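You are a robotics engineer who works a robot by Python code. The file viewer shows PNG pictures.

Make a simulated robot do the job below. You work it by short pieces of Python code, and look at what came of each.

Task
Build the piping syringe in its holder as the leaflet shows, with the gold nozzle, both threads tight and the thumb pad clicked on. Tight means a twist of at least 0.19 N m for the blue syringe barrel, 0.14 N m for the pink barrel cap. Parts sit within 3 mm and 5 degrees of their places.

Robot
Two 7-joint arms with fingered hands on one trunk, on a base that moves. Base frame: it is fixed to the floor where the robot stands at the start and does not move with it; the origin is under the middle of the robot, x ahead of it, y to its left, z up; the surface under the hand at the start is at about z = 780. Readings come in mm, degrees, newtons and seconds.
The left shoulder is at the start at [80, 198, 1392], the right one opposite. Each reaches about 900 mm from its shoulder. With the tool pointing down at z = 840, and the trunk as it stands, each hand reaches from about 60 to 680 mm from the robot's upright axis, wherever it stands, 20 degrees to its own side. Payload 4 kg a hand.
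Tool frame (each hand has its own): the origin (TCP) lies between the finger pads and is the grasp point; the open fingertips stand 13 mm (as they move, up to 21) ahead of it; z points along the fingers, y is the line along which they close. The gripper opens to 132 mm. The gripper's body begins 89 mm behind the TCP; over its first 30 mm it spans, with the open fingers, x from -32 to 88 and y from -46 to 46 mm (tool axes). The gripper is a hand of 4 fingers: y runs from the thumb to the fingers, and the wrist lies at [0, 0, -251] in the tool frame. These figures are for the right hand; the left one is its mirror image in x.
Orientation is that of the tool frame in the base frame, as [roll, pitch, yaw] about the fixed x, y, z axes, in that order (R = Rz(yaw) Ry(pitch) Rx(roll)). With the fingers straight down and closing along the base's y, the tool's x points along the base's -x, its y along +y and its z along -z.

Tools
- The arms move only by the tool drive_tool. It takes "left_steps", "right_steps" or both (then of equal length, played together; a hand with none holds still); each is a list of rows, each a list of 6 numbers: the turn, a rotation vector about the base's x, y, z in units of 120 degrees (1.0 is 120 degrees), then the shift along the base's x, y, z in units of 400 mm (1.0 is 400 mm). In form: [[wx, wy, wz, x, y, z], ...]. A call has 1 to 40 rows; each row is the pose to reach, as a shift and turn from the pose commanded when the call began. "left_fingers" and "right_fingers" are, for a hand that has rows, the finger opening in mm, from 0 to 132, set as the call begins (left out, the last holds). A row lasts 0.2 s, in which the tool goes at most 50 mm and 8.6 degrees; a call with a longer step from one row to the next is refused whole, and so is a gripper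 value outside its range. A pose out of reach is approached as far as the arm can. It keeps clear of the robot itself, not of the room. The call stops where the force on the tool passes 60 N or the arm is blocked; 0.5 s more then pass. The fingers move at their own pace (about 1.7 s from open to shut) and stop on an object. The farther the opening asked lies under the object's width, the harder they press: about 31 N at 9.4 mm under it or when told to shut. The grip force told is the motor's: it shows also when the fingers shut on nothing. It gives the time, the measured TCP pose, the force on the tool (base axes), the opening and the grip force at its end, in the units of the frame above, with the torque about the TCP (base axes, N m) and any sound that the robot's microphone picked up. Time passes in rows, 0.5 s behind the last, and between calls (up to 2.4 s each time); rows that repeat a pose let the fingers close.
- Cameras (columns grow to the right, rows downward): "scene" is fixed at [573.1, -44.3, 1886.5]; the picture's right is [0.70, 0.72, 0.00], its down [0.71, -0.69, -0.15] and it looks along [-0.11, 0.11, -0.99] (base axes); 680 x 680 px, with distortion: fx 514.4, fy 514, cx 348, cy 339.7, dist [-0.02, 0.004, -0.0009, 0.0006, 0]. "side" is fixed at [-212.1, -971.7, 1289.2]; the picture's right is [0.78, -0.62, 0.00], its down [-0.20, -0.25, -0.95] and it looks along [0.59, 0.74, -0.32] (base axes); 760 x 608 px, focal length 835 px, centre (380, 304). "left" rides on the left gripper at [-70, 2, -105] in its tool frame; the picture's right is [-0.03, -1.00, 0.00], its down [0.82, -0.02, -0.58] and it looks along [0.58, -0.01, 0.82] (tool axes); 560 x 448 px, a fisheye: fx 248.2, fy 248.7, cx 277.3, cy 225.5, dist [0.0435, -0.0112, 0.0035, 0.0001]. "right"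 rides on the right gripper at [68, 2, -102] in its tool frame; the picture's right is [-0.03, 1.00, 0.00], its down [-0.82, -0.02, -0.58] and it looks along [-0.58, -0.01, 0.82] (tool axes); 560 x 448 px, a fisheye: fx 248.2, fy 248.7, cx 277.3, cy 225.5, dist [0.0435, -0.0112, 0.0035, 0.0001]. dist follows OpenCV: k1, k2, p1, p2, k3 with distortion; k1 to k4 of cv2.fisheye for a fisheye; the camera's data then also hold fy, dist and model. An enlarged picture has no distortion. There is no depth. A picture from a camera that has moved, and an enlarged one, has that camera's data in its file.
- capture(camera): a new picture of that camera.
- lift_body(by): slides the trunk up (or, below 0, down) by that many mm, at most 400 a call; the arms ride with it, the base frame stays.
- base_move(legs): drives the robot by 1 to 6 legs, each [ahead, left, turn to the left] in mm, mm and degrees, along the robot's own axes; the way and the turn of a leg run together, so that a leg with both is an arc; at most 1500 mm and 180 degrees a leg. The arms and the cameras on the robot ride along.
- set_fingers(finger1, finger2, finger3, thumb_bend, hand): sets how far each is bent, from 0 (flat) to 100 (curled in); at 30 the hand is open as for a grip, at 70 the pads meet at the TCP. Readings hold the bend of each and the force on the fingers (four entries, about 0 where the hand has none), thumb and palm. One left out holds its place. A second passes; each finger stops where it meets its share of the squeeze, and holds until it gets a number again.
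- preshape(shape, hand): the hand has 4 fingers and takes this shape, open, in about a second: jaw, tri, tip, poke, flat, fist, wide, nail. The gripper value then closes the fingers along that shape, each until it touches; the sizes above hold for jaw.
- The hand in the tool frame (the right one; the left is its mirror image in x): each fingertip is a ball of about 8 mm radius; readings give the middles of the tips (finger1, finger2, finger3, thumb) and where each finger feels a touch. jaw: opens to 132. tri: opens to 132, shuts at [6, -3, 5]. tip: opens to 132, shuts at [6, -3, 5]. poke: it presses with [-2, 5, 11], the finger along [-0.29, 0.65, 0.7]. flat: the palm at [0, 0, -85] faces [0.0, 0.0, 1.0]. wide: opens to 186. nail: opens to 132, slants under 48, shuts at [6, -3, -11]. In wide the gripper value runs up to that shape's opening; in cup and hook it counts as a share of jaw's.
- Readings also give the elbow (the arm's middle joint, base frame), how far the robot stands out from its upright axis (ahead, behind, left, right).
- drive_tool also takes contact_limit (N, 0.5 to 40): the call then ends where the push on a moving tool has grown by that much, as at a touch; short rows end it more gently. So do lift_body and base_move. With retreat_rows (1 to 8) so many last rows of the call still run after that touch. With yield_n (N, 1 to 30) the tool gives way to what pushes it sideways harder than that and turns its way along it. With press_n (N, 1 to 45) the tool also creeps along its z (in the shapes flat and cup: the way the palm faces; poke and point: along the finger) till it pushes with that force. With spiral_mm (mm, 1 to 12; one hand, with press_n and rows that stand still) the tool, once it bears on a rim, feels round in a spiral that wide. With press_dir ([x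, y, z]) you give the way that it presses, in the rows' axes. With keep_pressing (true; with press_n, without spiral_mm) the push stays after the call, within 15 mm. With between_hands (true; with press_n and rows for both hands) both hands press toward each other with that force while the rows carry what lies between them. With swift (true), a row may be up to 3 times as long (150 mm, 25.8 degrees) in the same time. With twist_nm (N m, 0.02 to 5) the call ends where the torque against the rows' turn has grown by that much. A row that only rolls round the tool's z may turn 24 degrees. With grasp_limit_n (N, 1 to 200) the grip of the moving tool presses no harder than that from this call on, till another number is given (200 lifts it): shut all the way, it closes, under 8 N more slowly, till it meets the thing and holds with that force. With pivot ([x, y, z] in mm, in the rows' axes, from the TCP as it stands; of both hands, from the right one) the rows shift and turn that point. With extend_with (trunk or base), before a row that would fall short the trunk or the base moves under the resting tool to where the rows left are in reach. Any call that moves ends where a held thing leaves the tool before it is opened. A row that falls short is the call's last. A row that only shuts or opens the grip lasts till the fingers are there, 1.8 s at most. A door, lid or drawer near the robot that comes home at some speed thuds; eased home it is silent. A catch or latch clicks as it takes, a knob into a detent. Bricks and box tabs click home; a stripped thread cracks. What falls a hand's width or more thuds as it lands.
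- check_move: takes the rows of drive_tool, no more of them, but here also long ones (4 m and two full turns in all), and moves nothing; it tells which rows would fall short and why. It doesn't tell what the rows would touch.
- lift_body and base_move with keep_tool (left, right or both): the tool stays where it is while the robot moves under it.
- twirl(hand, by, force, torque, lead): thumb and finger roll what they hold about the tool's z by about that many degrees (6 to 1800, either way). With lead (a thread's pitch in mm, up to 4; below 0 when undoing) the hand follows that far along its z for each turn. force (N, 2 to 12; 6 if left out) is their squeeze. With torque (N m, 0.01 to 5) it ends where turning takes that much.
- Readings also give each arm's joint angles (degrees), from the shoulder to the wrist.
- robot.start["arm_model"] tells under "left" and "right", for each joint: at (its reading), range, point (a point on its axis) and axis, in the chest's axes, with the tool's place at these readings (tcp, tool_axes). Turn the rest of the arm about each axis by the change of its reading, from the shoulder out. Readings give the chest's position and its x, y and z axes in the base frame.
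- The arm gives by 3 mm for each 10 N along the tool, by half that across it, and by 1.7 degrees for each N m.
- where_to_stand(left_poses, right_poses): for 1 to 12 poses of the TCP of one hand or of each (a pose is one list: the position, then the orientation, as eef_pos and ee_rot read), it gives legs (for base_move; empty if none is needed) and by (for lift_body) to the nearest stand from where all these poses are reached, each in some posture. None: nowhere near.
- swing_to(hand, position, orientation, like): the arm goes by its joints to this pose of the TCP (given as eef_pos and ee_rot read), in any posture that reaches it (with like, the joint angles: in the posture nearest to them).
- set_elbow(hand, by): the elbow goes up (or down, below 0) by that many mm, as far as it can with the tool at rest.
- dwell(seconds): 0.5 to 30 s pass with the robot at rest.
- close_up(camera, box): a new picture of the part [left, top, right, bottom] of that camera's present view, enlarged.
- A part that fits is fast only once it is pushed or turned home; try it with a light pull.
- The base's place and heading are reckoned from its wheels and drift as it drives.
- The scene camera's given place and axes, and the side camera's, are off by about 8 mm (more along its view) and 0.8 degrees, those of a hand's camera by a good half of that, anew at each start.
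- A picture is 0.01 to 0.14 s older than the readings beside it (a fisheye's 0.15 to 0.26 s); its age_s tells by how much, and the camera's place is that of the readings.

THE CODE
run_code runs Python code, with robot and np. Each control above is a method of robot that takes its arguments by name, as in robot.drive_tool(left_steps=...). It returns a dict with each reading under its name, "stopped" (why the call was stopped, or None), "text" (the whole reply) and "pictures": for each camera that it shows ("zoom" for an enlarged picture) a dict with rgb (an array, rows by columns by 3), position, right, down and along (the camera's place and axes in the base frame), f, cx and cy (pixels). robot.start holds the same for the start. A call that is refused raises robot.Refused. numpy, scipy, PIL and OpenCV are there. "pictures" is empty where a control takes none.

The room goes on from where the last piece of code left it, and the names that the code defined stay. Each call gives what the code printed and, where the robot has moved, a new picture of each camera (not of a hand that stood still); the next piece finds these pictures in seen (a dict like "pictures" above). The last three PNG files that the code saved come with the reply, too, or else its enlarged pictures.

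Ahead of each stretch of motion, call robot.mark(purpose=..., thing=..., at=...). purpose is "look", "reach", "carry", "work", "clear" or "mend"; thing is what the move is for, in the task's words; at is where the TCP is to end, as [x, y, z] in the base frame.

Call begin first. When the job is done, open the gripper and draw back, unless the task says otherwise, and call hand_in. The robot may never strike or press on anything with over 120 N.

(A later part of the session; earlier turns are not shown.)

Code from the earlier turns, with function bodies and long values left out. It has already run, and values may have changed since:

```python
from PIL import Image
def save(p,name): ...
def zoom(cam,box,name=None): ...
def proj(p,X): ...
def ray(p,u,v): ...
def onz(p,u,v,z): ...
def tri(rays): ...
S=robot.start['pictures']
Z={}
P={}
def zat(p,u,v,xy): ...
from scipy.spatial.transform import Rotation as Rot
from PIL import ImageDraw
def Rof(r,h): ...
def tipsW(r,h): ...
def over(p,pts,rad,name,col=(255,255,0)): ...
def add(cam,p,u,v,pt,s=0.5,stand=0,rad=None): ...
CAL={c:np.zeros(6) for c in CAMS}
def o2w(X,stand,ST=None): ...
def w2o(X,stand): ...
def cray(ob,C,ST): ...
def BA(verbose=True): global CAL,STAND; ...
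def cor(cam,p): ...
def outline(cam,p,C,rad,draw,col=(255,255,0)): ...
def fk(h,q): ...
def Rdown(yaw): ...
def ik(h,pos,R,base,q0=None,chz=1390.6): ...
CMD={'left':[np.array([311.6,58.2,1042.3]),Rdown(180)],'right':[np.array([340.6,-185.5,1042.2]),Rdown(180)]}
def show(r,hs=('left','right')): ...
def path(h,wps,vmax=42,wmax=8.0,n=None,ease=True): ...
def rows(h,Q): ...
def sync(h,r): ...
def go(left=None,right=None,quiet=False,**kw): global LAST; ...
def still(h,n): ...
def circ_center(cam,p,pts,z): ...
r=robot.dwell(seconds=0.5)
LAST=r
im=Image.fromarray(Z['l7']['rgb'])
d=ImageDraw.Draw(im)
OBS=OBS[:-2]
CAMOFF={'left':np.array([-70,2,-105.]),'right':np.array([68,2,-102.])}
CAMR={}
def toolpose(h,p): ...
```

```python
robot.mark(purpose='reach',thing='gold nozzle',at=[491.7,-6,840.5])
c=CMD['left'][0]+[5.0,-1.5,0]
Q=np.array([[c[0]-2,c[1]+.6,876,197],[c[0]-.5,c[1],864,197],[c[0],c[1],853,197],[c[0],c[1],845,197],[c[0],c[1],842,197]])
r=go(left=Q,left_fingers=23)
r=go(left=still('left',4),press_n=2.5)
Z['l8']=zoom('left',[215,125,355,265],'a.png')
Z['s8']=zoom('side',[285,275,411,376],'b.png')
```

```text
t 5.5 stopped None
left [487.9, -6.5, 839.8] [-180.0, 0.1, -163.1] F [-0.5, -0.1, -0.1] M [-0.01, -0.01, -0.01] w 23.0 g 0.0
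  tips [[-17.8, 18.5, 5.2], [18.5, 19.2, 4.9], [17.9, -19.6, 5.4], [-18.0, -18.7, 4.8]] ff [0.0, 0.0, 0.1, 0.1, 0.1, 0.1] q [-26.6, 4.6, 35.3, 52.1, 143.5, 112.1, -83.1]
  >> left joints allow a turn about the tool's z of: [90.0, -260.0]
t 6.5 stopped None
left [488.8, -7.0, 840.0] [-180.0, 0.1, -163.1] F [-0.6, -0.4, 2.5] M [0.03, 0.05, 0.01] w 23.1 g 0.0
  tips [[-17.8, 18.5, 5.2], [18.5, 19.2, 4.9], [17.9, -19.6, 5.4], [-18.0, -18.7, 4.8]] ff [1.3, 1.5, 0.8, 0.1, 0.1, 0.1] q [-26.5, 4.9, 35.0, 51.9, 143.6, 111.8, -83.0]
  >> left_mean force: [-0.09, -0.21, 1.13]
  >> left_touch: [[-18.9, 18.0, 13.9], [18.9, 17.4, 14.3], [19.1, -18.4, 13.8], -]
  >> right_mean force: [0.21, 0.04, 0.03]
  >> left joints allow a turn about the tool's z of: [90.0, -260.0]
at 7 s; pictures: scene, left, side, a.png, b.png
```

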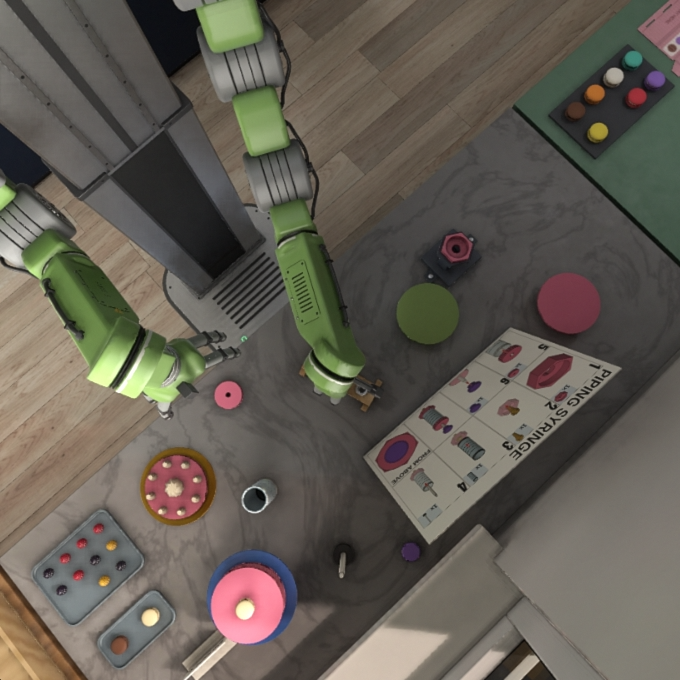

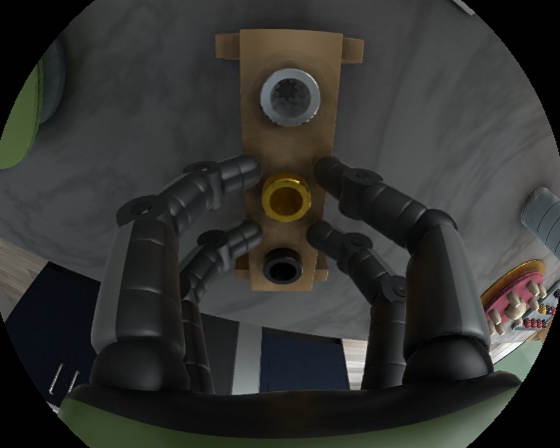

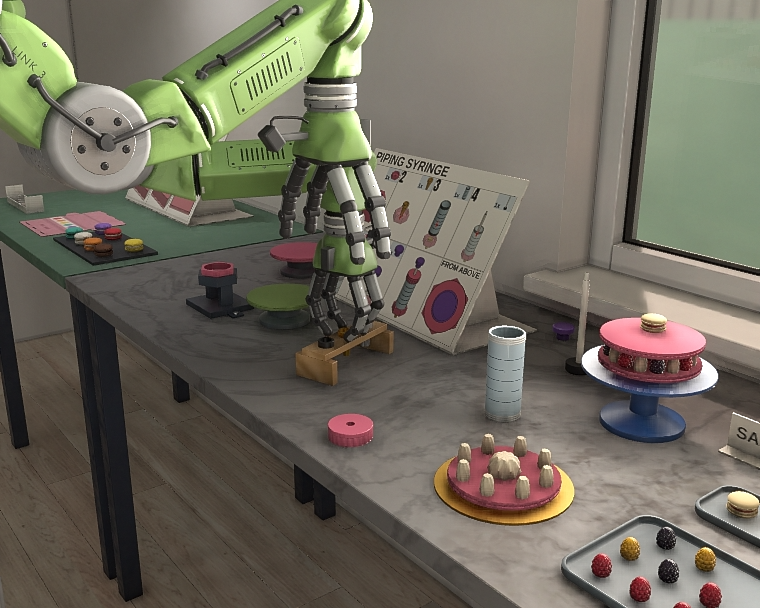

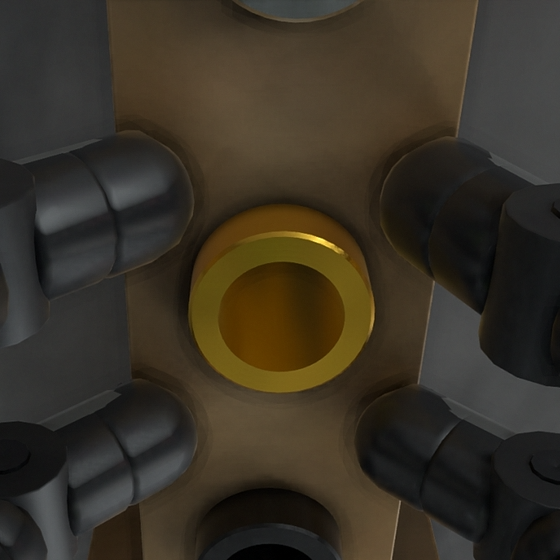

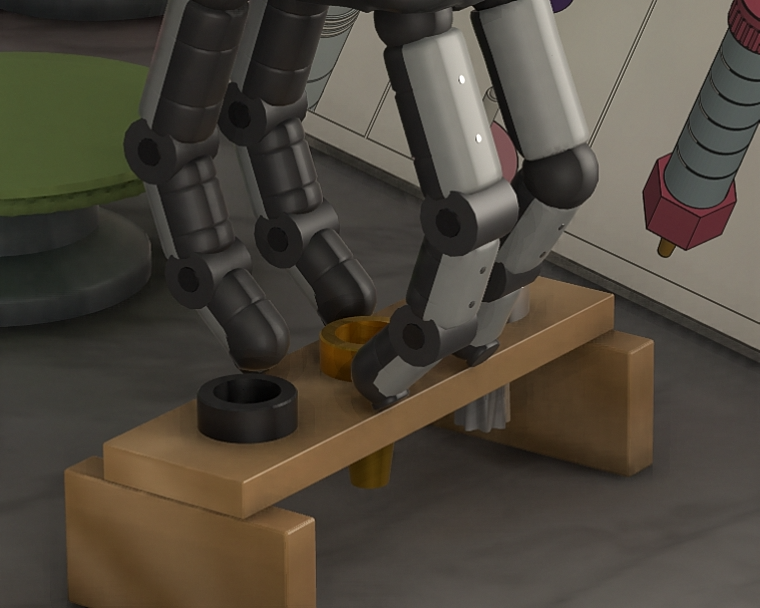

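```python
p=Z['l8'];t,R=toolpose('left',p)
for z in(835,836,837):
    c,r_,e=circ_center('left',p,[(218,317),(344,318),(281,262),(281,371)],z);print(z,(R.T@(c-t)).round(1),r_,t)
c,r_,e=circ_center('left',p,[(190,318),(371,320),(281,237),(281,393)],836);print((R.T@(c-t)).round(1),r_)
```

```text
835 [-2.3 -0.8  5.2] 8.417081317339541 [489.1253242   -6.94768889 840.22757506]
836 [-2.9 -0.8  4.2] 8.338482530153696 [489.1253242   -6.94768889 840.22757506]
837 [-3.5 -0.8  3.2] 8.259883742957793 [489.1253242   -6.94768889 840.22757506]
[-2.8 -0.7  4.2] 11.959128508321633
at 7 s; pictures: none, as the robot has not moved
```

```python
c=CMD['left'][0]+[2.6,0,0.6]
r=go(left=[np.r_[c,197]],quiet=True)
r=go(left=still('left',5),left_fingers=0,grasp_limit_n=7,press_n=1.5)
Z['l9']=zoom('left',[215,125,355,265],'a.png')
Z['s9']=zoom('side',[285,275,411,376],'b.png')
```

```text
t 8.9 stopped None
left [491.8, -7.0, 841.4] [-180.0, 0.1, -163.1] F [-1.0, 0.3, -0.8] M [0.02, -0.02, -0.01] w 0.1 g 6.9
  tips [[-18.1, 6.8, 5.9], [17.9, 6.0, 4.9], [18.1, -5.3, 5.4], [-18.5, -4.6, 6.5]] ff [0.0, 0.0, 0.0, 0.0, 0.0, 0.0] q [-26.4, 5.3, 34.9, 51.6, 143.6, 111.8, -83.0]
  >> left_mean force: [0.02, 0.36, 1.63]
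  >> right_mean force: [-0.11, 0.28, -0.03]
  >> left joints allow a turn about the tool's z of: [90.0, -260.0]
at 9 s; pictures: scene, left, side, a.png, b.png
```

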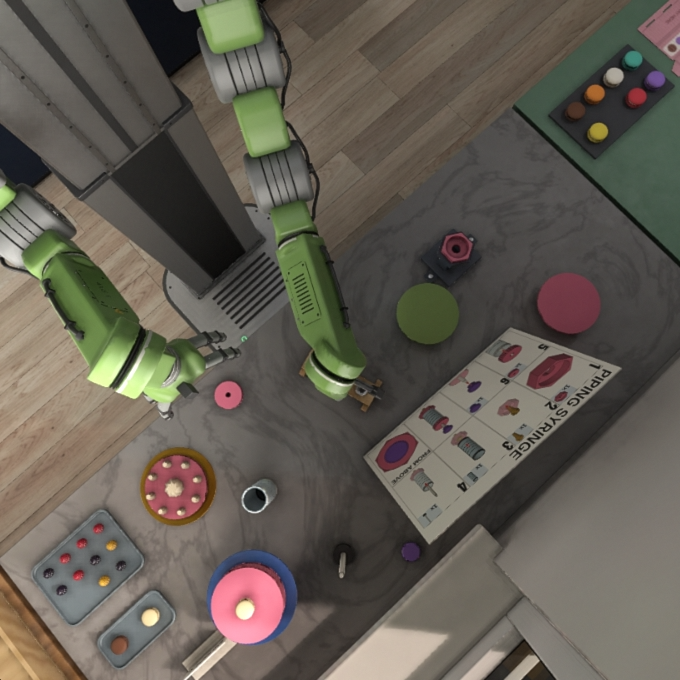

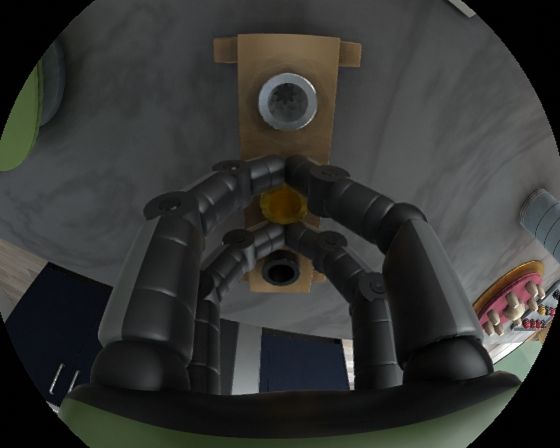

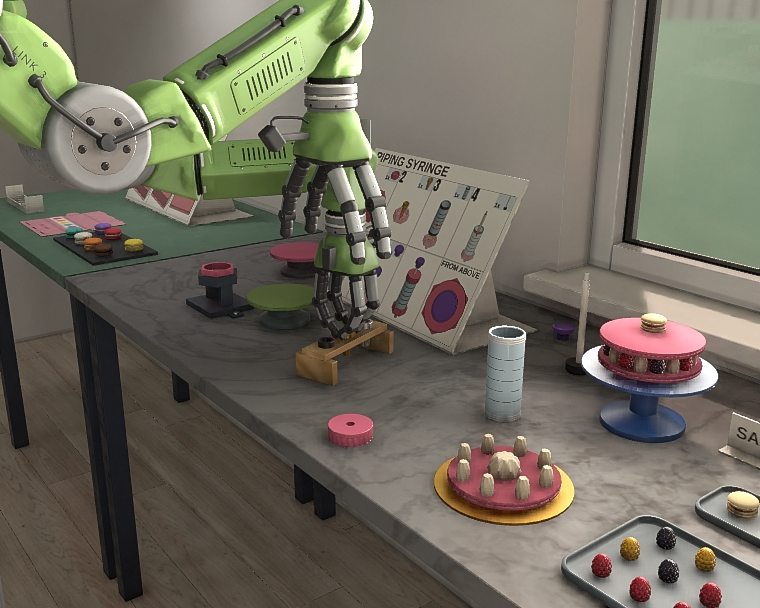

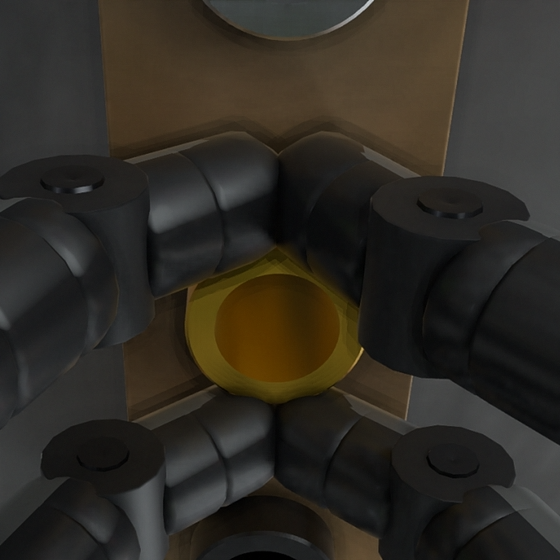

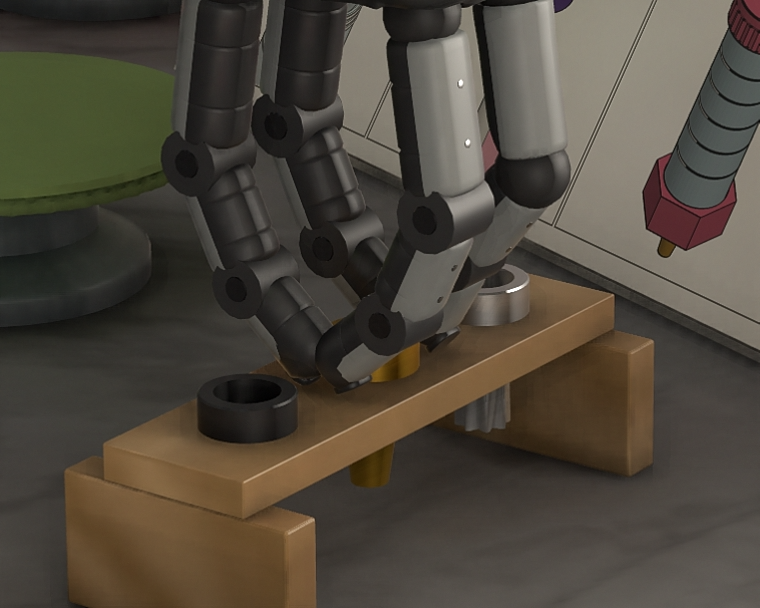

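```python
print(LAST['text'])
Z['s10']=zoom('side',[325,305,375,345])
im=Image.fromarray(np.clip(Z['s10']['rgb']*1.8,0,255).astype(np.uint8));d=ImageDraw.Draw(im)
for X in tipsW(LAST,'left'): outline('side',Z['s10'],X,7.9,d)
def ring_ov(cam,p,C,rad,draw,col=(0,255,0),n=40,R=np.eye(3)):
    t=np.linspace(0,2*np.pi,n);pts=np.array(C)+rad*np.c_[np.cos(t),np.sin(t),0*t]@R.T
    for u,v in proj(cor(cam,p),pts): draw.ellipse([u-1,v-1,u+1,v+1],fill=col)
ring_ov('side',Z['s10'],P['gold'],12.5,d);ring_ov('side',Z['s10'],P['gold']-[0,0,9.6],12.5,d)
ring_ov('side',Z['s10'],P['black'],12.5,d);ring_ov('side',Z['s10'],P['black']-[0,0,9.6],12.5,d)
im.save('a.png')
im=Image.fromarray(np.clip(Z['l9']['rgb']*1.8,0,255).astype(np.uint8));d=ImageDraw.Draw(im)
t,R=toolpose('left',Z['l9'])
for X in t+np.array(LAST['left_fingertips'])@R.T: outline('left',Z['l9'],X,7.9,d)
ring_ov('left',Z['l9'],P['gold'],12.5,d)
im.save('b.png')
```

```text
clock: 8.9
left_eef_pos: [491.8, -7.0, 841.4]
left_ee_rot: [-180.0, 0.1, -163.1]
left_force: [-1.0, 0.3, -0.8]
left_mean force: [0.02, 0.36, 1.63]
left_moment: [0.02, -0.02, -0.01]
left_width: 0.1
left_grip_force: 6.9
left_shape: tri
left_bend: [70.0, 71.0, 71.0, 70.0]
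left_finger forces: [0.0, 0.0, 0.0, 0.0, 0.0, 0.0]
left_fingertips: [[-18.1, 6.8, 5.9], [17.9, 6.0, 4.9], [18.1, -5.3, 5.4], [-18.5, -4.6, 6.5]]
left_joint angles: [-26.4, 5.3, 34.9, 51.6, 143.6, 111.8, -83.0]
left_elbow: [213.4, 131.3, 1119.1]
right_eef_pos: [341.3, -186.7, 1042.1]
right_ee_rot: [-180.0, -0.1, 180.0]
right_force: [0.2, 0.0, 0.4]
right_mean force: [-0.11, 0.28, -0.03]
right_moment: [0.01, 0.0, 0.01]
right_width: 132.1
right_grip_force: 0.0
right_shape: jaw
right_bend: [30.0, 30.0, 30.0, 30.0]
right_finger forces: [0.1, 0.0, 0.0, 0.0, 0.0, 0.0]
right_fingertips: [[18.0, 73.8, 4.7], [-17.6, 73.4, 4.6], [-17.7, -73.5, 5.4], [18.4, -73.7, 3.9]]
right_joint angles: [-2.5, -60.7, 92.3, 85.7, 108.2, 161.3, 20.7]
right_elbow: [51.5, -200.5, 1182.6]
left joints allow a turn about the tool's z of: [90.0, -260.0]
trunk travel left (down, up): [-801.0, 39.0]
robot x, y, heading: [-1.3, -0.4, -0.1]
stands out: [584.0, 275.0, 288.0, 275.0]
chest position: [1.5, -0.9, 1391.1]
chest axes: [[1.0, -0.0001, -0.0015], [0.0001, 1.0, 0.0006], [0.0015, -0.0006, 1.0]]
at 9 s; pictures: a.png, b.png
```

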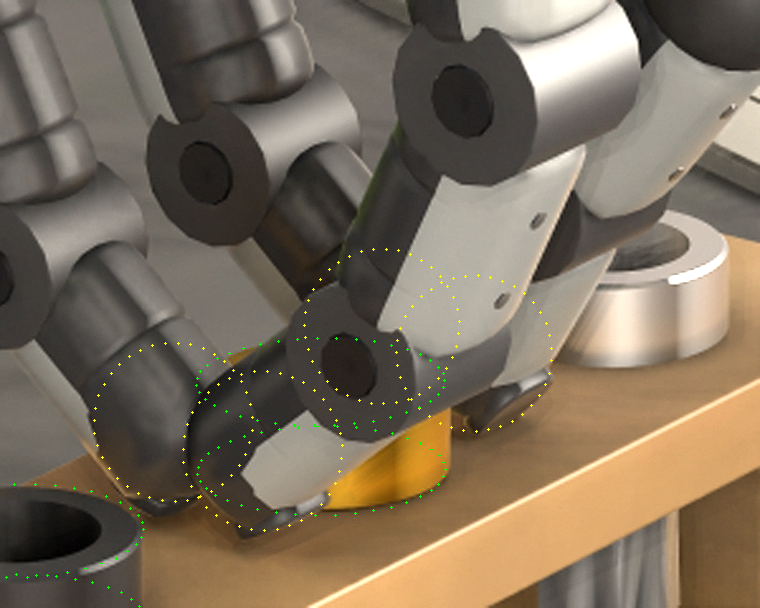

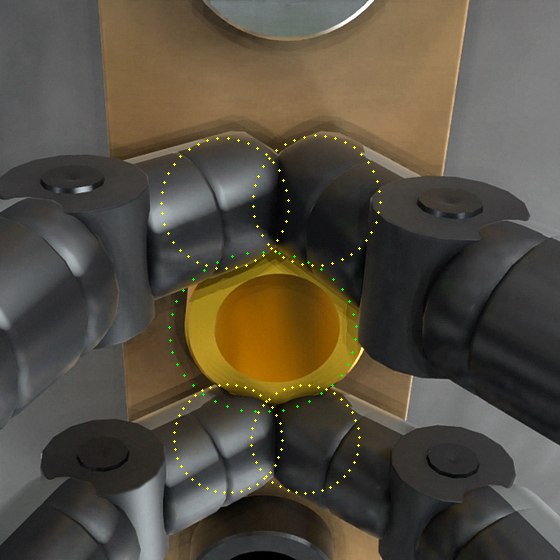

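```python
robot.mark(purpose='mend',thing='gold nozzle',at=[474.5,-11.5,841])
p=Z['l9'];t,R=toolpose('left',p)
c,r_,e=circ_center('left',p,[(215,328),(340,328),(277,273),(277,382)],835.8);o=R.T@(c-t);print(o,r_)
dlt=R@np.array([o[0]+18,o[1],0]);dlt[2]=0
c0=CMD['left'][0]
Q=np.array([np.r_[c0+dlt*a+[0,0,0.3],197] for a in(0,0,0.15,0.6,0.92,1)])
r=go(left=Q,left_fingers=37)
Z['l10']=zoom('left',[215,105,355,245],'a.png')
```

```text
[-1.0162788  -0.41809141  4.53649277] 8.426314906261503
t 11.1 stopped None
left [476.7, -13.5, 839.9] [-180.0, 0.1, -163.1] F [0.0, 0.0, -0.2] M [0.0, -0.03, -0.04] w 37.6 g 0.1
  tips [[-18.5, 25.8, 4.9], [17.4, 26.5, 5.1], [18.2, -26.4, 5.2], [-18.0, -27.4, 4.7]] ff [0.0, 0.0, 0.0, 0.0, 0.1, 0.1] q [-28.0, 2.5, 36.2, 53.9, 143.1, 112.8, -82.0]
  >> left joints allow a turn about the tool's z of: [90.0, -250.0]
at 11 s; pictures: scene, left, side, a.png
```

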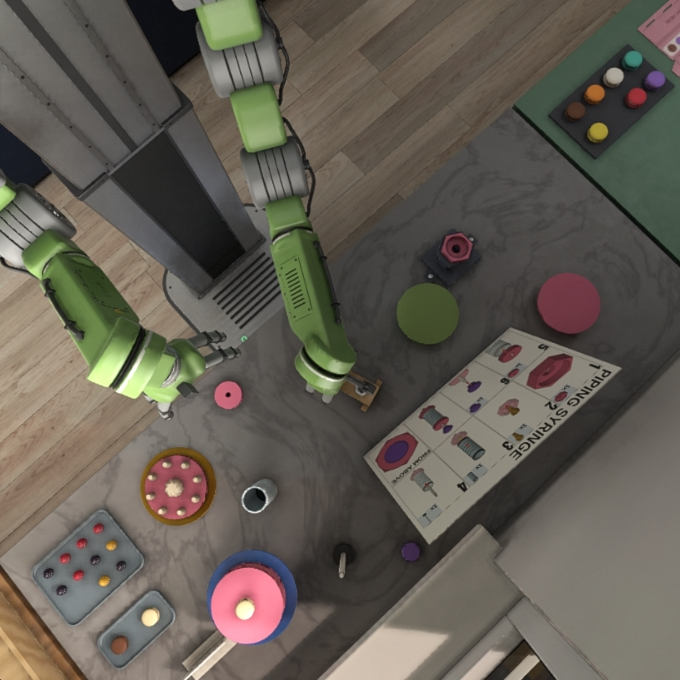

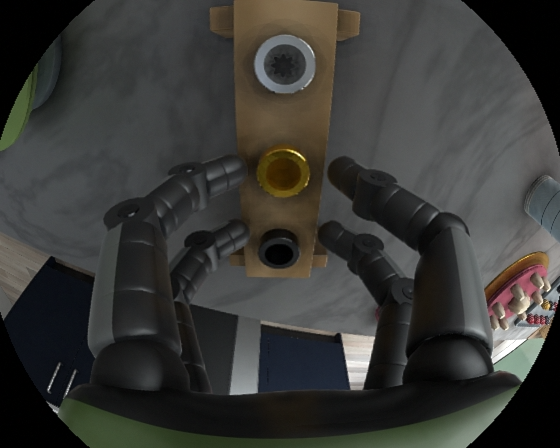

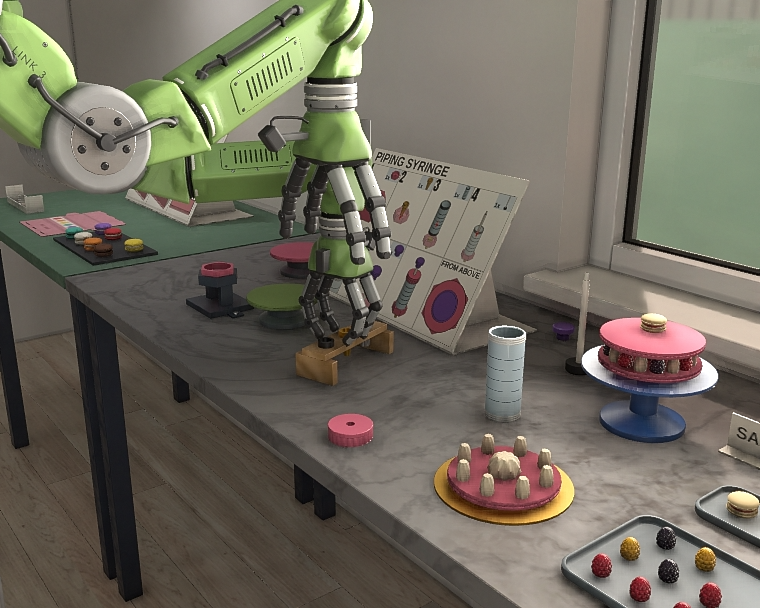

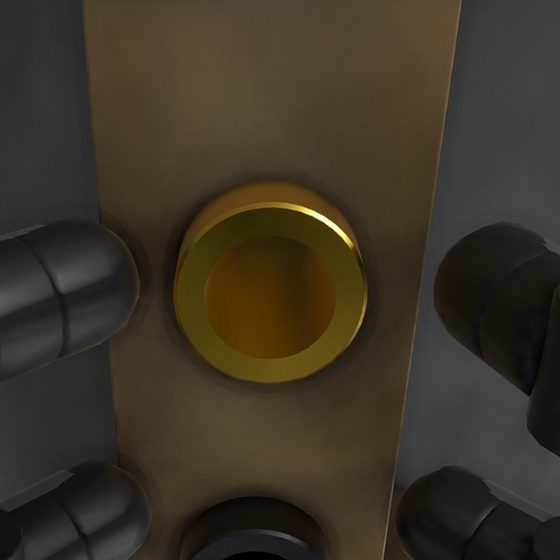

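```python
p=Z['l10'];t,R=toolpose('left',p)
c,r_,e=circ_center('left',p,[(204,297),(337,298),(270,236),(270,359)],835.8);o=R.T@(c-t);print(o,r_,t)
dlt=R@np.array([o[0]+18,o[1]+0.4,0]);dlt[2]=0.9;print(dlt)
r=go(left=[np.r_[CMD['left'][0]+dlt,197]])
r=robot.set_fingers(finger1=72,thumb_bend=72,hand='left');LAST=r;show(r,['left'])
Z['l11']=zoom('left',[215,105,355,245],'a.png')
Z['s11']=zoom('side',[310,295,390,359],'b.png')
```

```text
[-17.00742978   1.0386057    5.27921834] 8.443914854319344 [475.39638694 -13.91209081 841.07503845]
[-1.36921323  1.08627871  0.9       ]
t 11.6 stopped None
left [474.7, -13.2, 841.3] [-180.0, 0.1, -163.1] F [0.1, 0.0, 0.5] M [-0.01, 0.03, 0.0] w 37.6 g 0.1
  tips [[-18.5, 25.8, 4.9], [17.4, 26.5, 5.1], [18.2, -26.4, 5.2], [-18.0, -27.4, 4.7]] ff [0.0, 0.0, 0.0, 0.1, 0.1, 0.0] q [-28.0, 2.1, 36.4, 54.2, 143.0, 113.0, -82.1]
  >> left joints allow a turn about the tool's z of: [90.0, -250.0]
t 12.9 stopped None
left [476.3, -12.2, 841.4] [-179.9, 0.1, -163.0] F [0.2, -0.3, 1.4] M [0.01, -0.01, -0.04] w 24.2 g 2.4
  tips [[-17.2, 24.5, 6.5], [17.4, 26.5, 5.1], [18.2, -26.4, 5.2], [-18.0, -14.9, 5.7]] ff [2.1, 0.0, 0.0, 0.1, 2.5, 0.0] q [-28.1, 2.2, 36.4, 54.1, 142.9, 113.1, -82.1]
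  >> left_mean force: [-0.04, -0.11, 0.58]
  >> left_touch: [[-13.7, 23.7, 16.6], -, -, [-18.3, -9.2, 6.8]]
  >> right_mean force: [0.12, 0.29, -0.11]
at 13 s; pictures: scene, left, side, a.png, b.png
```

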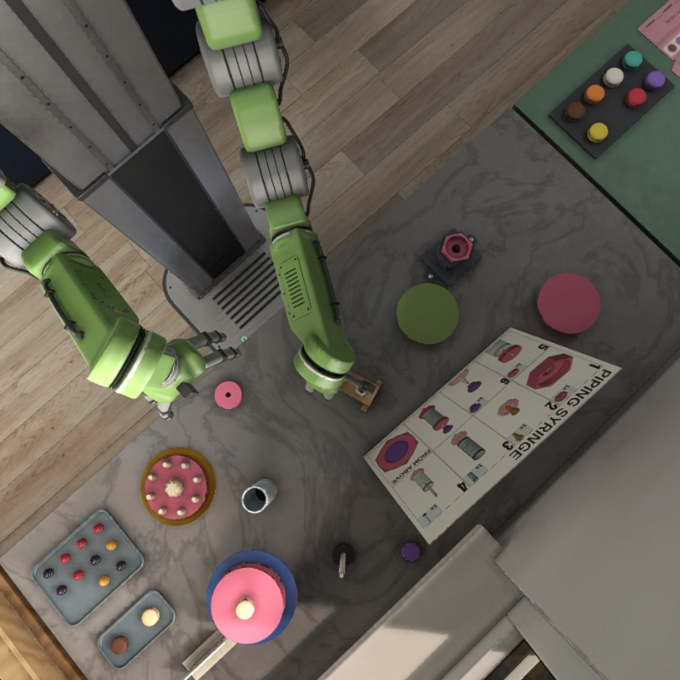

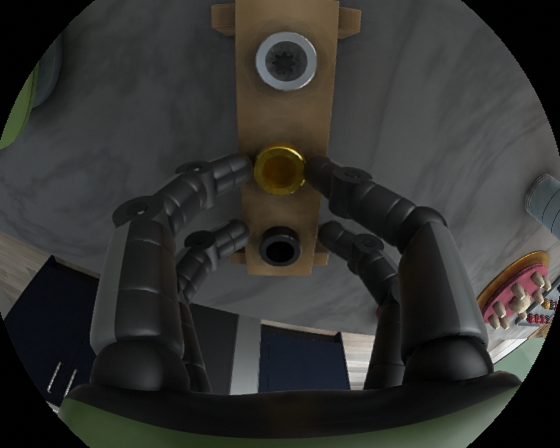

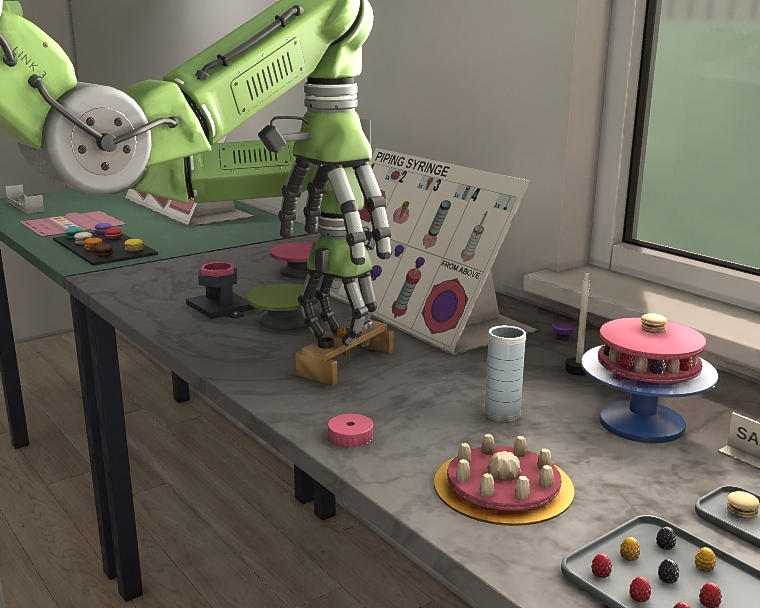

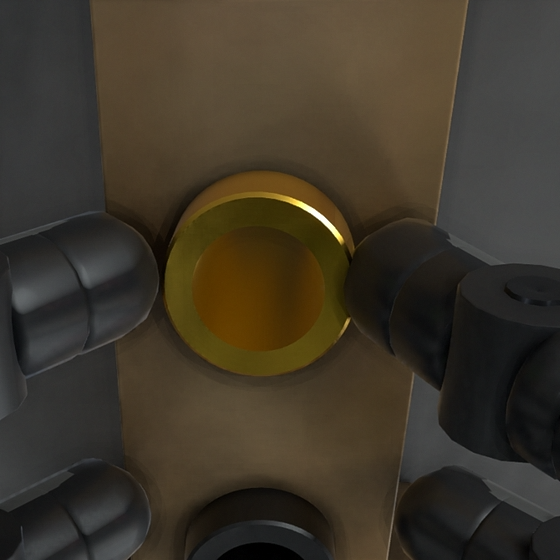

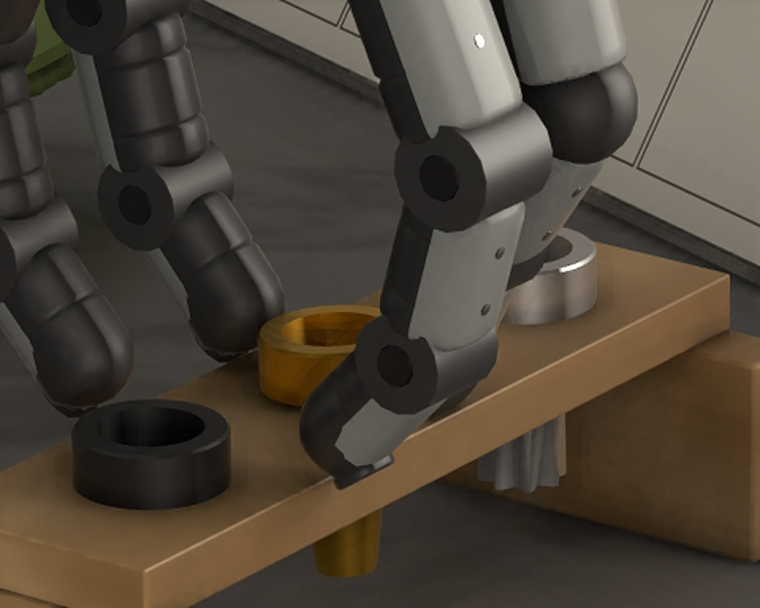

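```python
dlt=Rdown(197)@np.array([0,1.8,-1.3])
r=go(left=[np.r_[CMD['left'][0]+dlt,197]]*3)
Z['l12']=zoom('left',[215,105,355,245],'a.png')
Z['s12']=zoom('side',[310,295,390,359],'b.png')
```

```text
t 13.8 stopped None
left [473.9, -11.0, 841.3] [-179.9, 0.0, -163.1] F [-0.5, -1.6, 0.0] M [0.0, 0.01, 0.0] w 22.4 g 2.2
  tips [[-17.2, 24.5, 6.5], [17.4, 26.5, 5.1], [18.2, -26.4, 5.2], [-18.0, -12.8, 7.5]] ff [1.9, 0.0, 0.0, 0.1, 2.5, 0.0] q [-27.9, 1.4, 36.9, 54.7, 142.7, 113.6, -82.6]
  >> left_mean force: [0.08, -0.85, 0.82]
  >> left_touch: [[-17.4, 18.1, 6.5], -, -, [-17.9, -6.5, 6.7]]
  >> right_mean force: [-0.06, -0.11, 0.22]
  >> left joints allow a turn about the tool's z of: [90.0, -260.0]
at 14 s; pictures: scene, side, a.png, b.png
```

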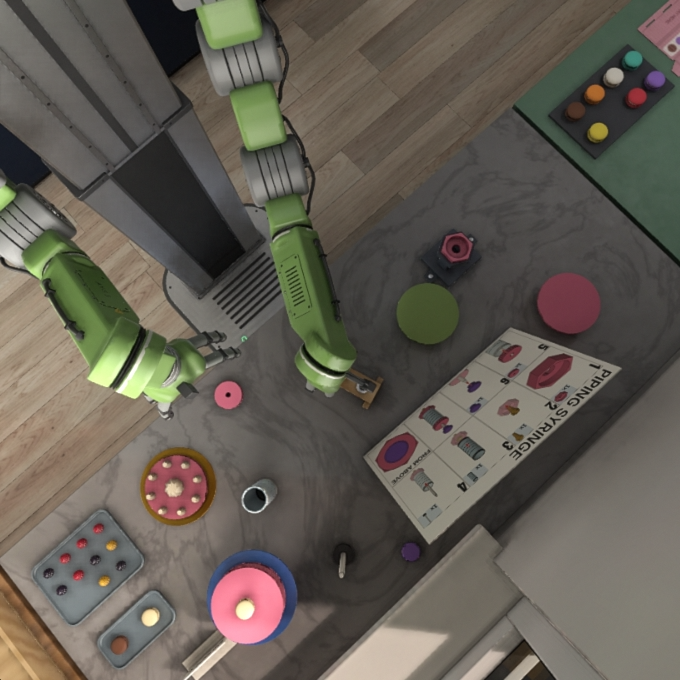

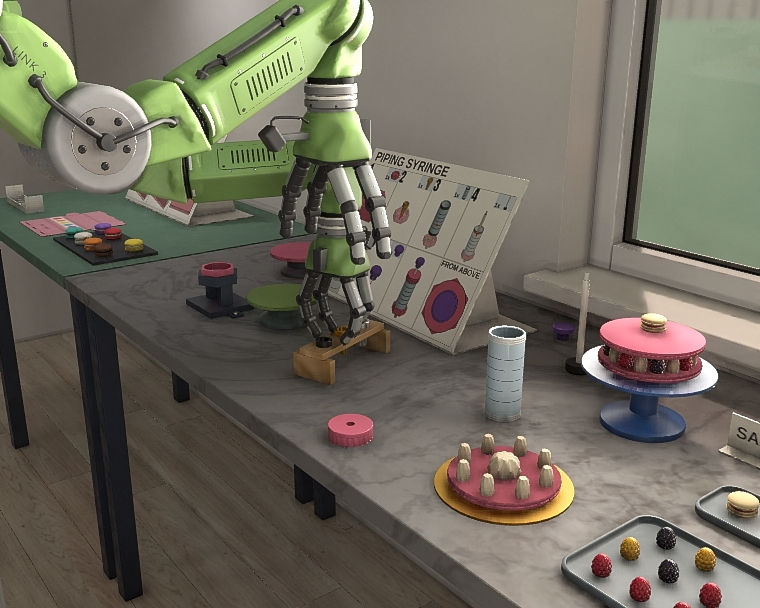

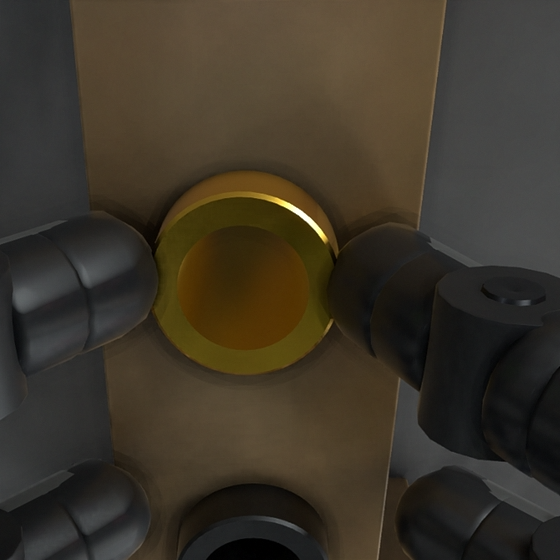

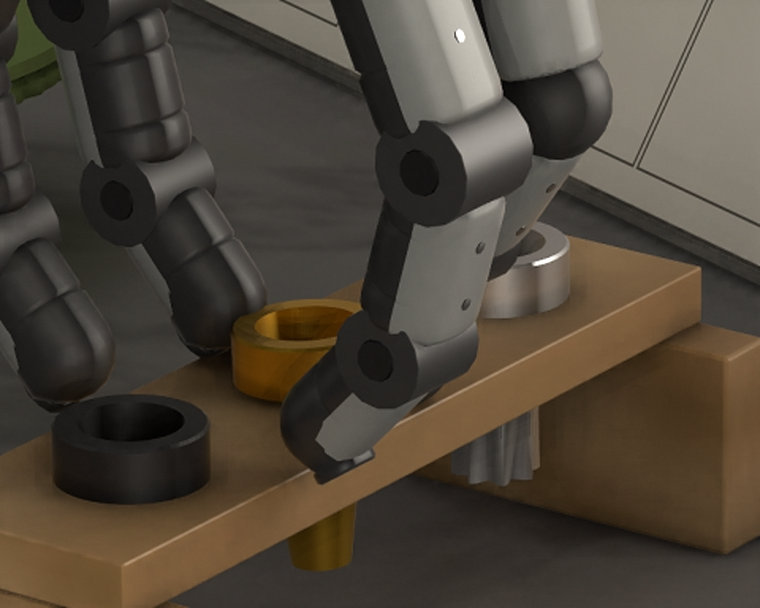

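```python
robot.mark(purpose='carry',thing='gold nozzle',at=[452,338,880])
c=CMD['left'][0]
Q=np.array([np.r_[c+[0,0,dz],197] for dz in(3,9,17,27,39,51,60)])
r=go(left=Q)
Z['l13']=zoom('left',[205,95,355,245],'a.png')
Z['s13']=zoom('side',[285,260,411,361],'b.png')
```

```text
t 15.6 stopped None
left [473.2, -9.3, 902.7] [-179.8, 0.1, -163.0] F [-0.4, -0.3, -0.5] M [0.0, -0.02, -0.01] w 22.4 g 2.3
  tips [[-18.3, 25.1, 6.8], [17.4, 26.5, 5.1], [18.2, -26.4, 5.2], [-18.0, -12.8, 7.5]] ff [2.2, 0.1, 0.0, 0.0, 2.1, 0.1] q [-27.8, -2.4, 46.7, 57.3, 135.3, 126.5, -90.0]
  >> left_touch: [[-17.8, 17.9, 6.6], -, -, [-18.1, -5.9, 7.6]]
  >> left joints allow a turn about the tool's z of: [90.0, -270.0]
at 16 s; pictures: scene, left, side, a.png, b.png
```

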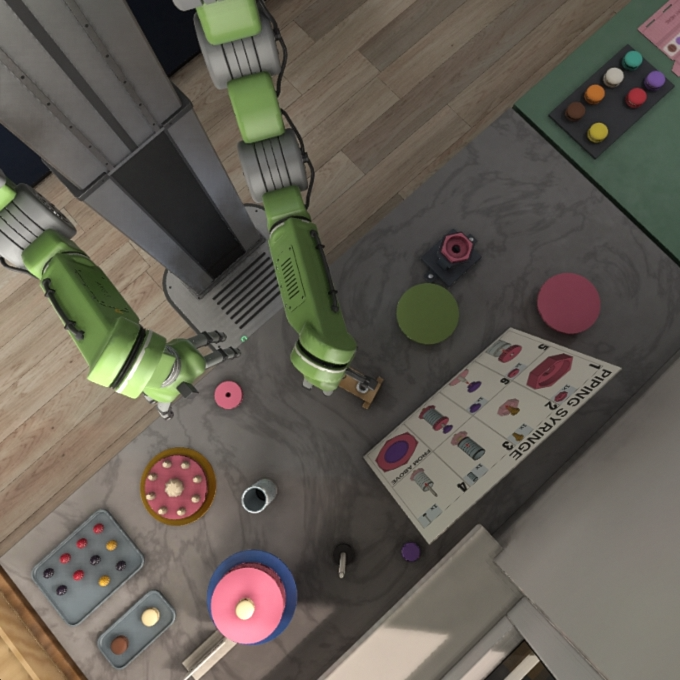

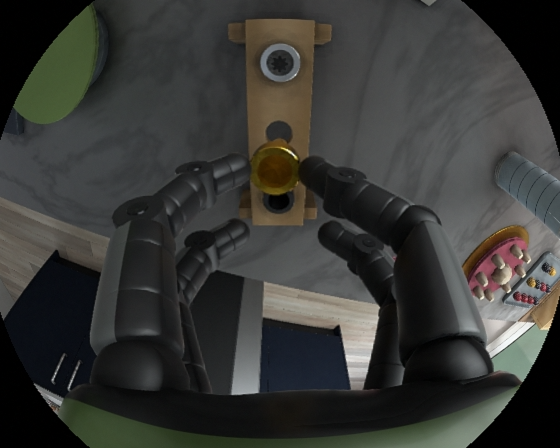

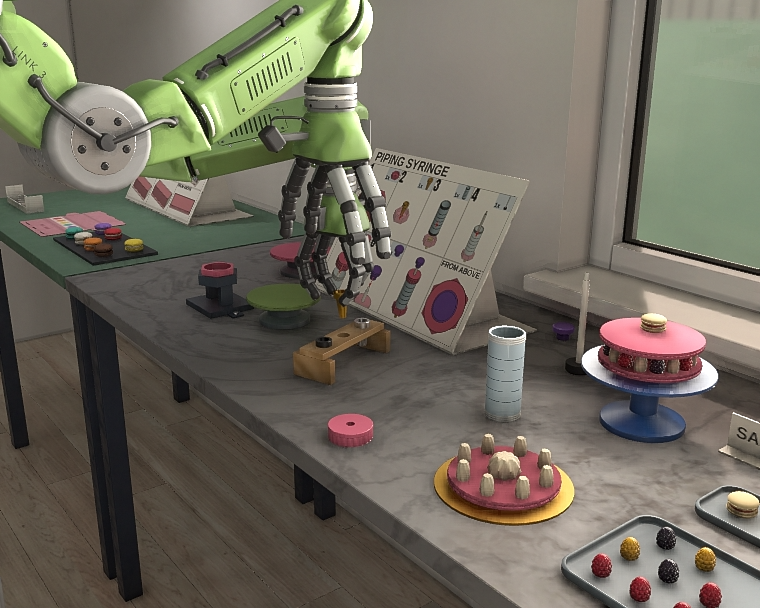

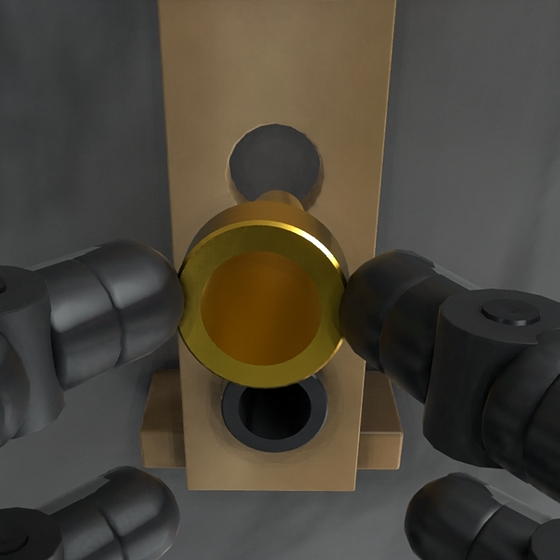

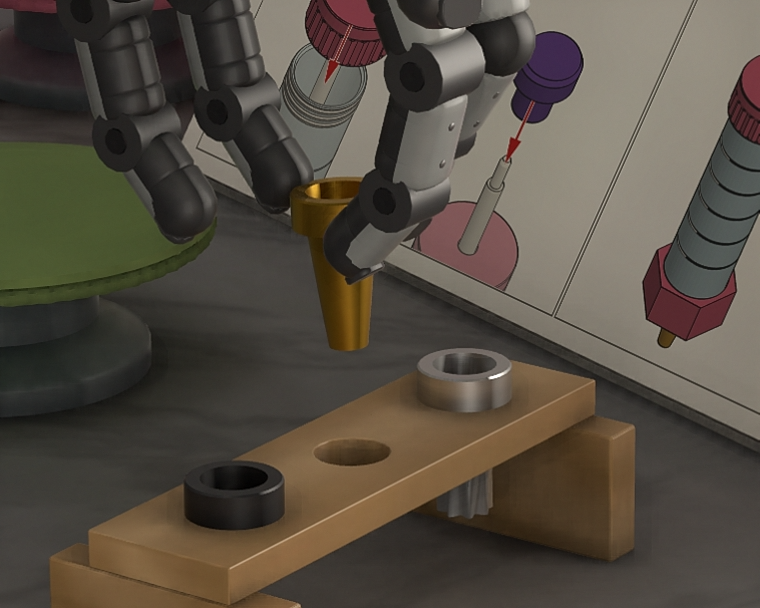

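```python
tg=P['ring']-Rdown(190)@np.array([-18,5.3,0])-[1.5,0,0]
Q=path('left',[[462,120,935,195],[tg[0],tg[1]-25,930,191],[tg[0],tg[1],916,190]],vmax=40)
r=go(left=Q)
Z['l14']=zoom('left',[205,75,355,225],'a.png')
Z['s14']=zoom('side',[160,205,286,306],'b.png')
Z['t14']=zoom('scene',[400,200,510,310],'c.png')
```

```text
t 18.4 stopped None
left [447.6, 343.3, 912.9] [-180.0, 0.1, -170.0] F [-0.4, 0.6, 0.1] M [-0.03, 0.06, 0.02] w 22.4 g 2.0
  tips [[-18.3, 25.1, 6.8], [17.4, 26.5, 5.1], [18.2, -26.4, 5.2], [-18.0, -12.8, 7.5]] ff [2.2, 0.0, 0.0, 0.1, 2.2, 0.0] q [21.6, -19.1, 62.7, 58.5, 134.6, 127.5, -147.1]
  >> left_touch: [[-18.3, 18.5, 8.2], -, -, [-18.2, -7.1, 6.3]]
  >> left joints allow a turn about the tool's z of: [30.0, -330.0]
at 18 s; pictures: scene, left, side, a.png, b.png, c.png
```

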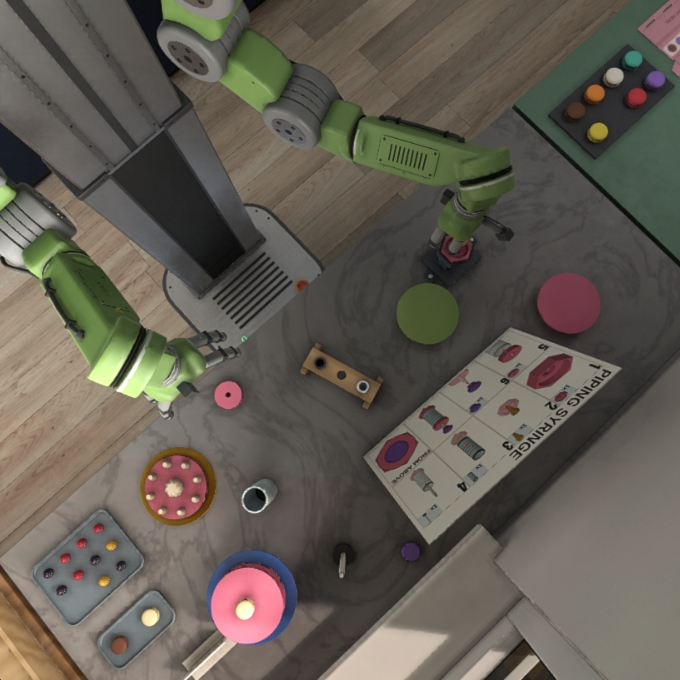

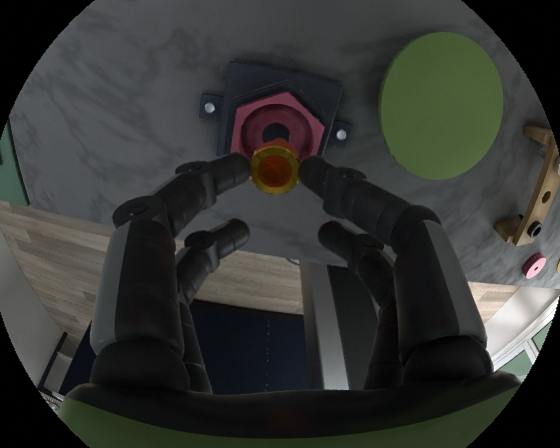

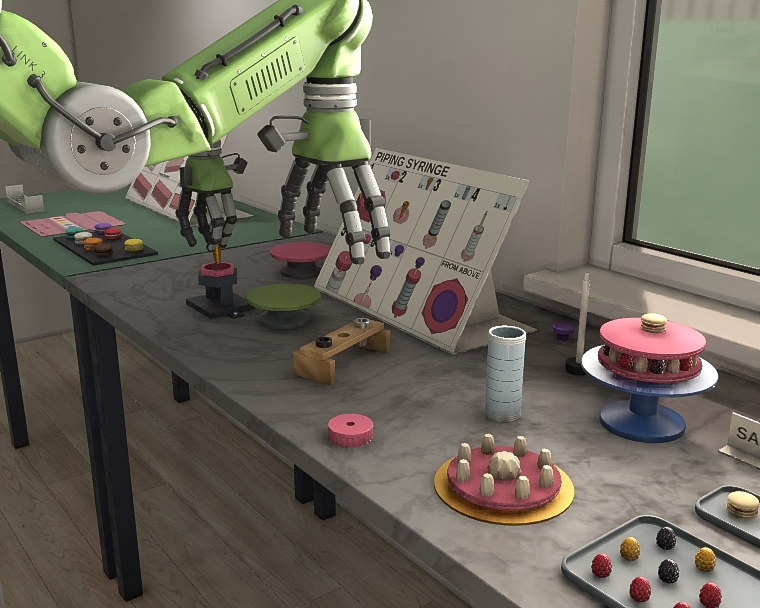

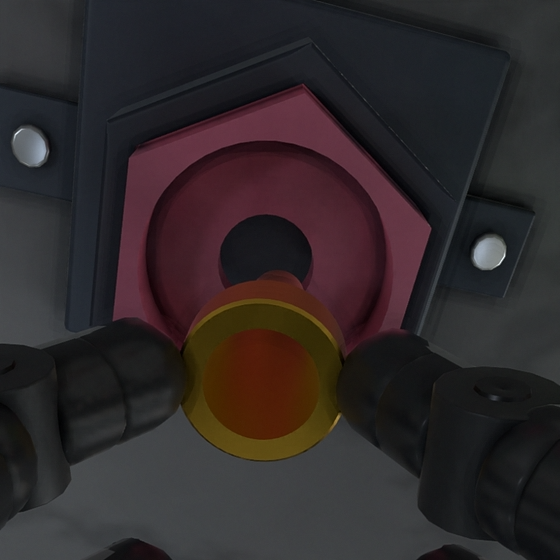

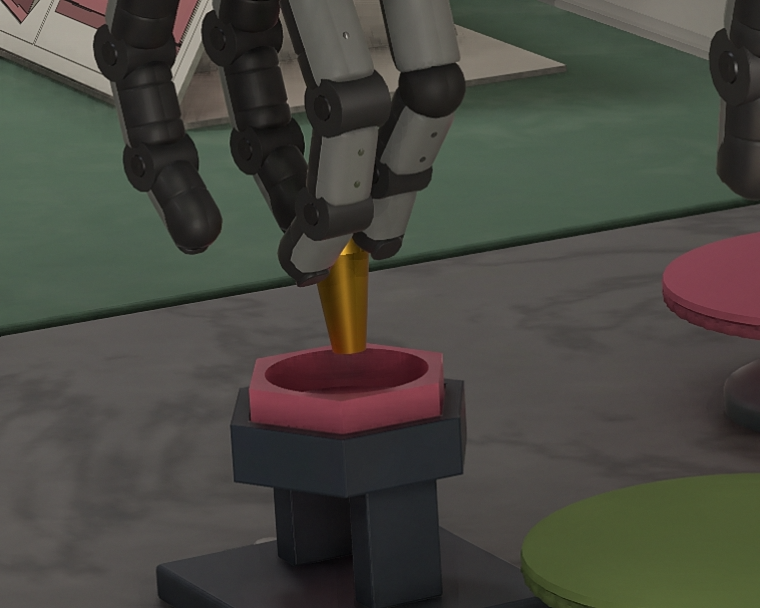

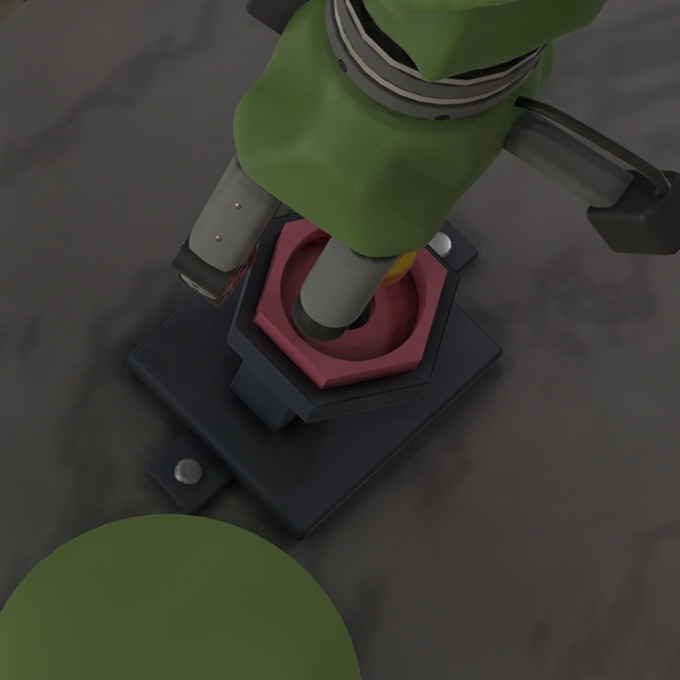

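```python
add('left',Z['l14'],490,252,'screw',0.8)
add('left',Z['l14'],30,146,'screw2',0.8);add('scene',Z['hold_t'],438,243,'screw2',0.7)
c,r_,e=circ_center('left',Z['l14'],[(138,268),(394,275),(266,152),(172,190),(360,193)],860);print(c,r_,e)
u,v=proj(cor('left',Z['l14']),c);add('left',Z['l14'],u,v,'ring',0.8)
BA()
print(circ_center('left',Z['l14'],[(219,258),(313,259),(266,214)],848))
print(circ_center('left',Z['l14'],[(146,245),(385,248),(266,141)],848))
tip,e=tri([ray(cor('left',Z['l14']),282,293),ray(cor('side',Z['s14']),350,349)]);print('tip',tip,e)
print(circ_center('left',Z['l14'],[(203,383),(320,384),(261,329),(261,439)],907.5), toolpose('left',Z['l14'])[0])
```

```text
[463.27806819 350.99600664 860.        ] 24.708577905374494 0.17149434939307184
scene [-0.22 -0.55 -0.8 ] [-4.7 -5.2  7.8]
side [-0.05  0.1  -0.28] [-1.3  1.5 -2.8]
left [-0.27 -0.41 -0.03] [-2.3  2.7  5.7]
right [-0.07 -0.06  0.3 ] [ -0.7  -1.9 -14.1]
bar [ 552.9 -279.2  900.5] [0.8 0.7 1. ]
black [443.9 -20.6 836.4] [0.7 0.5 0.8]
cap [ 354.7 -201.6  799.1] [0.8 0.6 0.7]
gold [491.7  -5.9 836.5] [0.7 0.5 0.9]
lf1 [ 809.9  325.8 1049. ] [2.7 3.1 3.3]
lf2 [ 791.1  -90.1 1045.3] [2.6 2.3 3. ]
lf3 [641.8 -83.6 784.5] [2.4 2.3 3.2]
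lf4 [665.7 336.2 781.2] [2.4 3.  3.5]
pad [ 841.6 -142.9  804.3] [1.2 0.9 1.9]
plbase [ 753.9 -246.2  795.4] [1.2 1.  1.7]
pltip [ 753.1 -246.6  938.1] [1.  0.9 1.5]
ring [464.5 350.9 860.3] [0.7 0.7 1.1]
screw [463.6 289.7 788.1] [0.8 0.7 1.1]
screw2 [465.7 414.6 785.6] [1.4 2.2 6.8]
silver [539.5   8.8 836.9] [0.8 0.7 1.1]
[('scene', 'tL0', 0.9), ('scene', 'tL1', 1.7), ('left', 'ring', 1.8), ('left', 'black', 0.9), ('left', 'screw', 1.0), ('left', 'ring', 1.0)] cost 22.30982830856285
(array([465.50594935, 351.44607588, 848.        ]), np.float64(9.599286811847278), np.float64(3.6134650827079895e-11))
(array([463.22811933, 351.14361256, 848.        ]), np.float64(24.713897791262987), np.float64(1.7859491663330118e-11))
tip [465.37375126 348.70086356 866.76091213] [0.7500385141541142, 0.7500385141539673]
(array([464.5766278 , 351.28471665, 907.5       ]), np.float64(8.390862472903994), np.float64(0.008774397950572776)) [447.51846749 343.16332922 913.58311911]
at 18 s; pictures: none, as the robot has not moved
```

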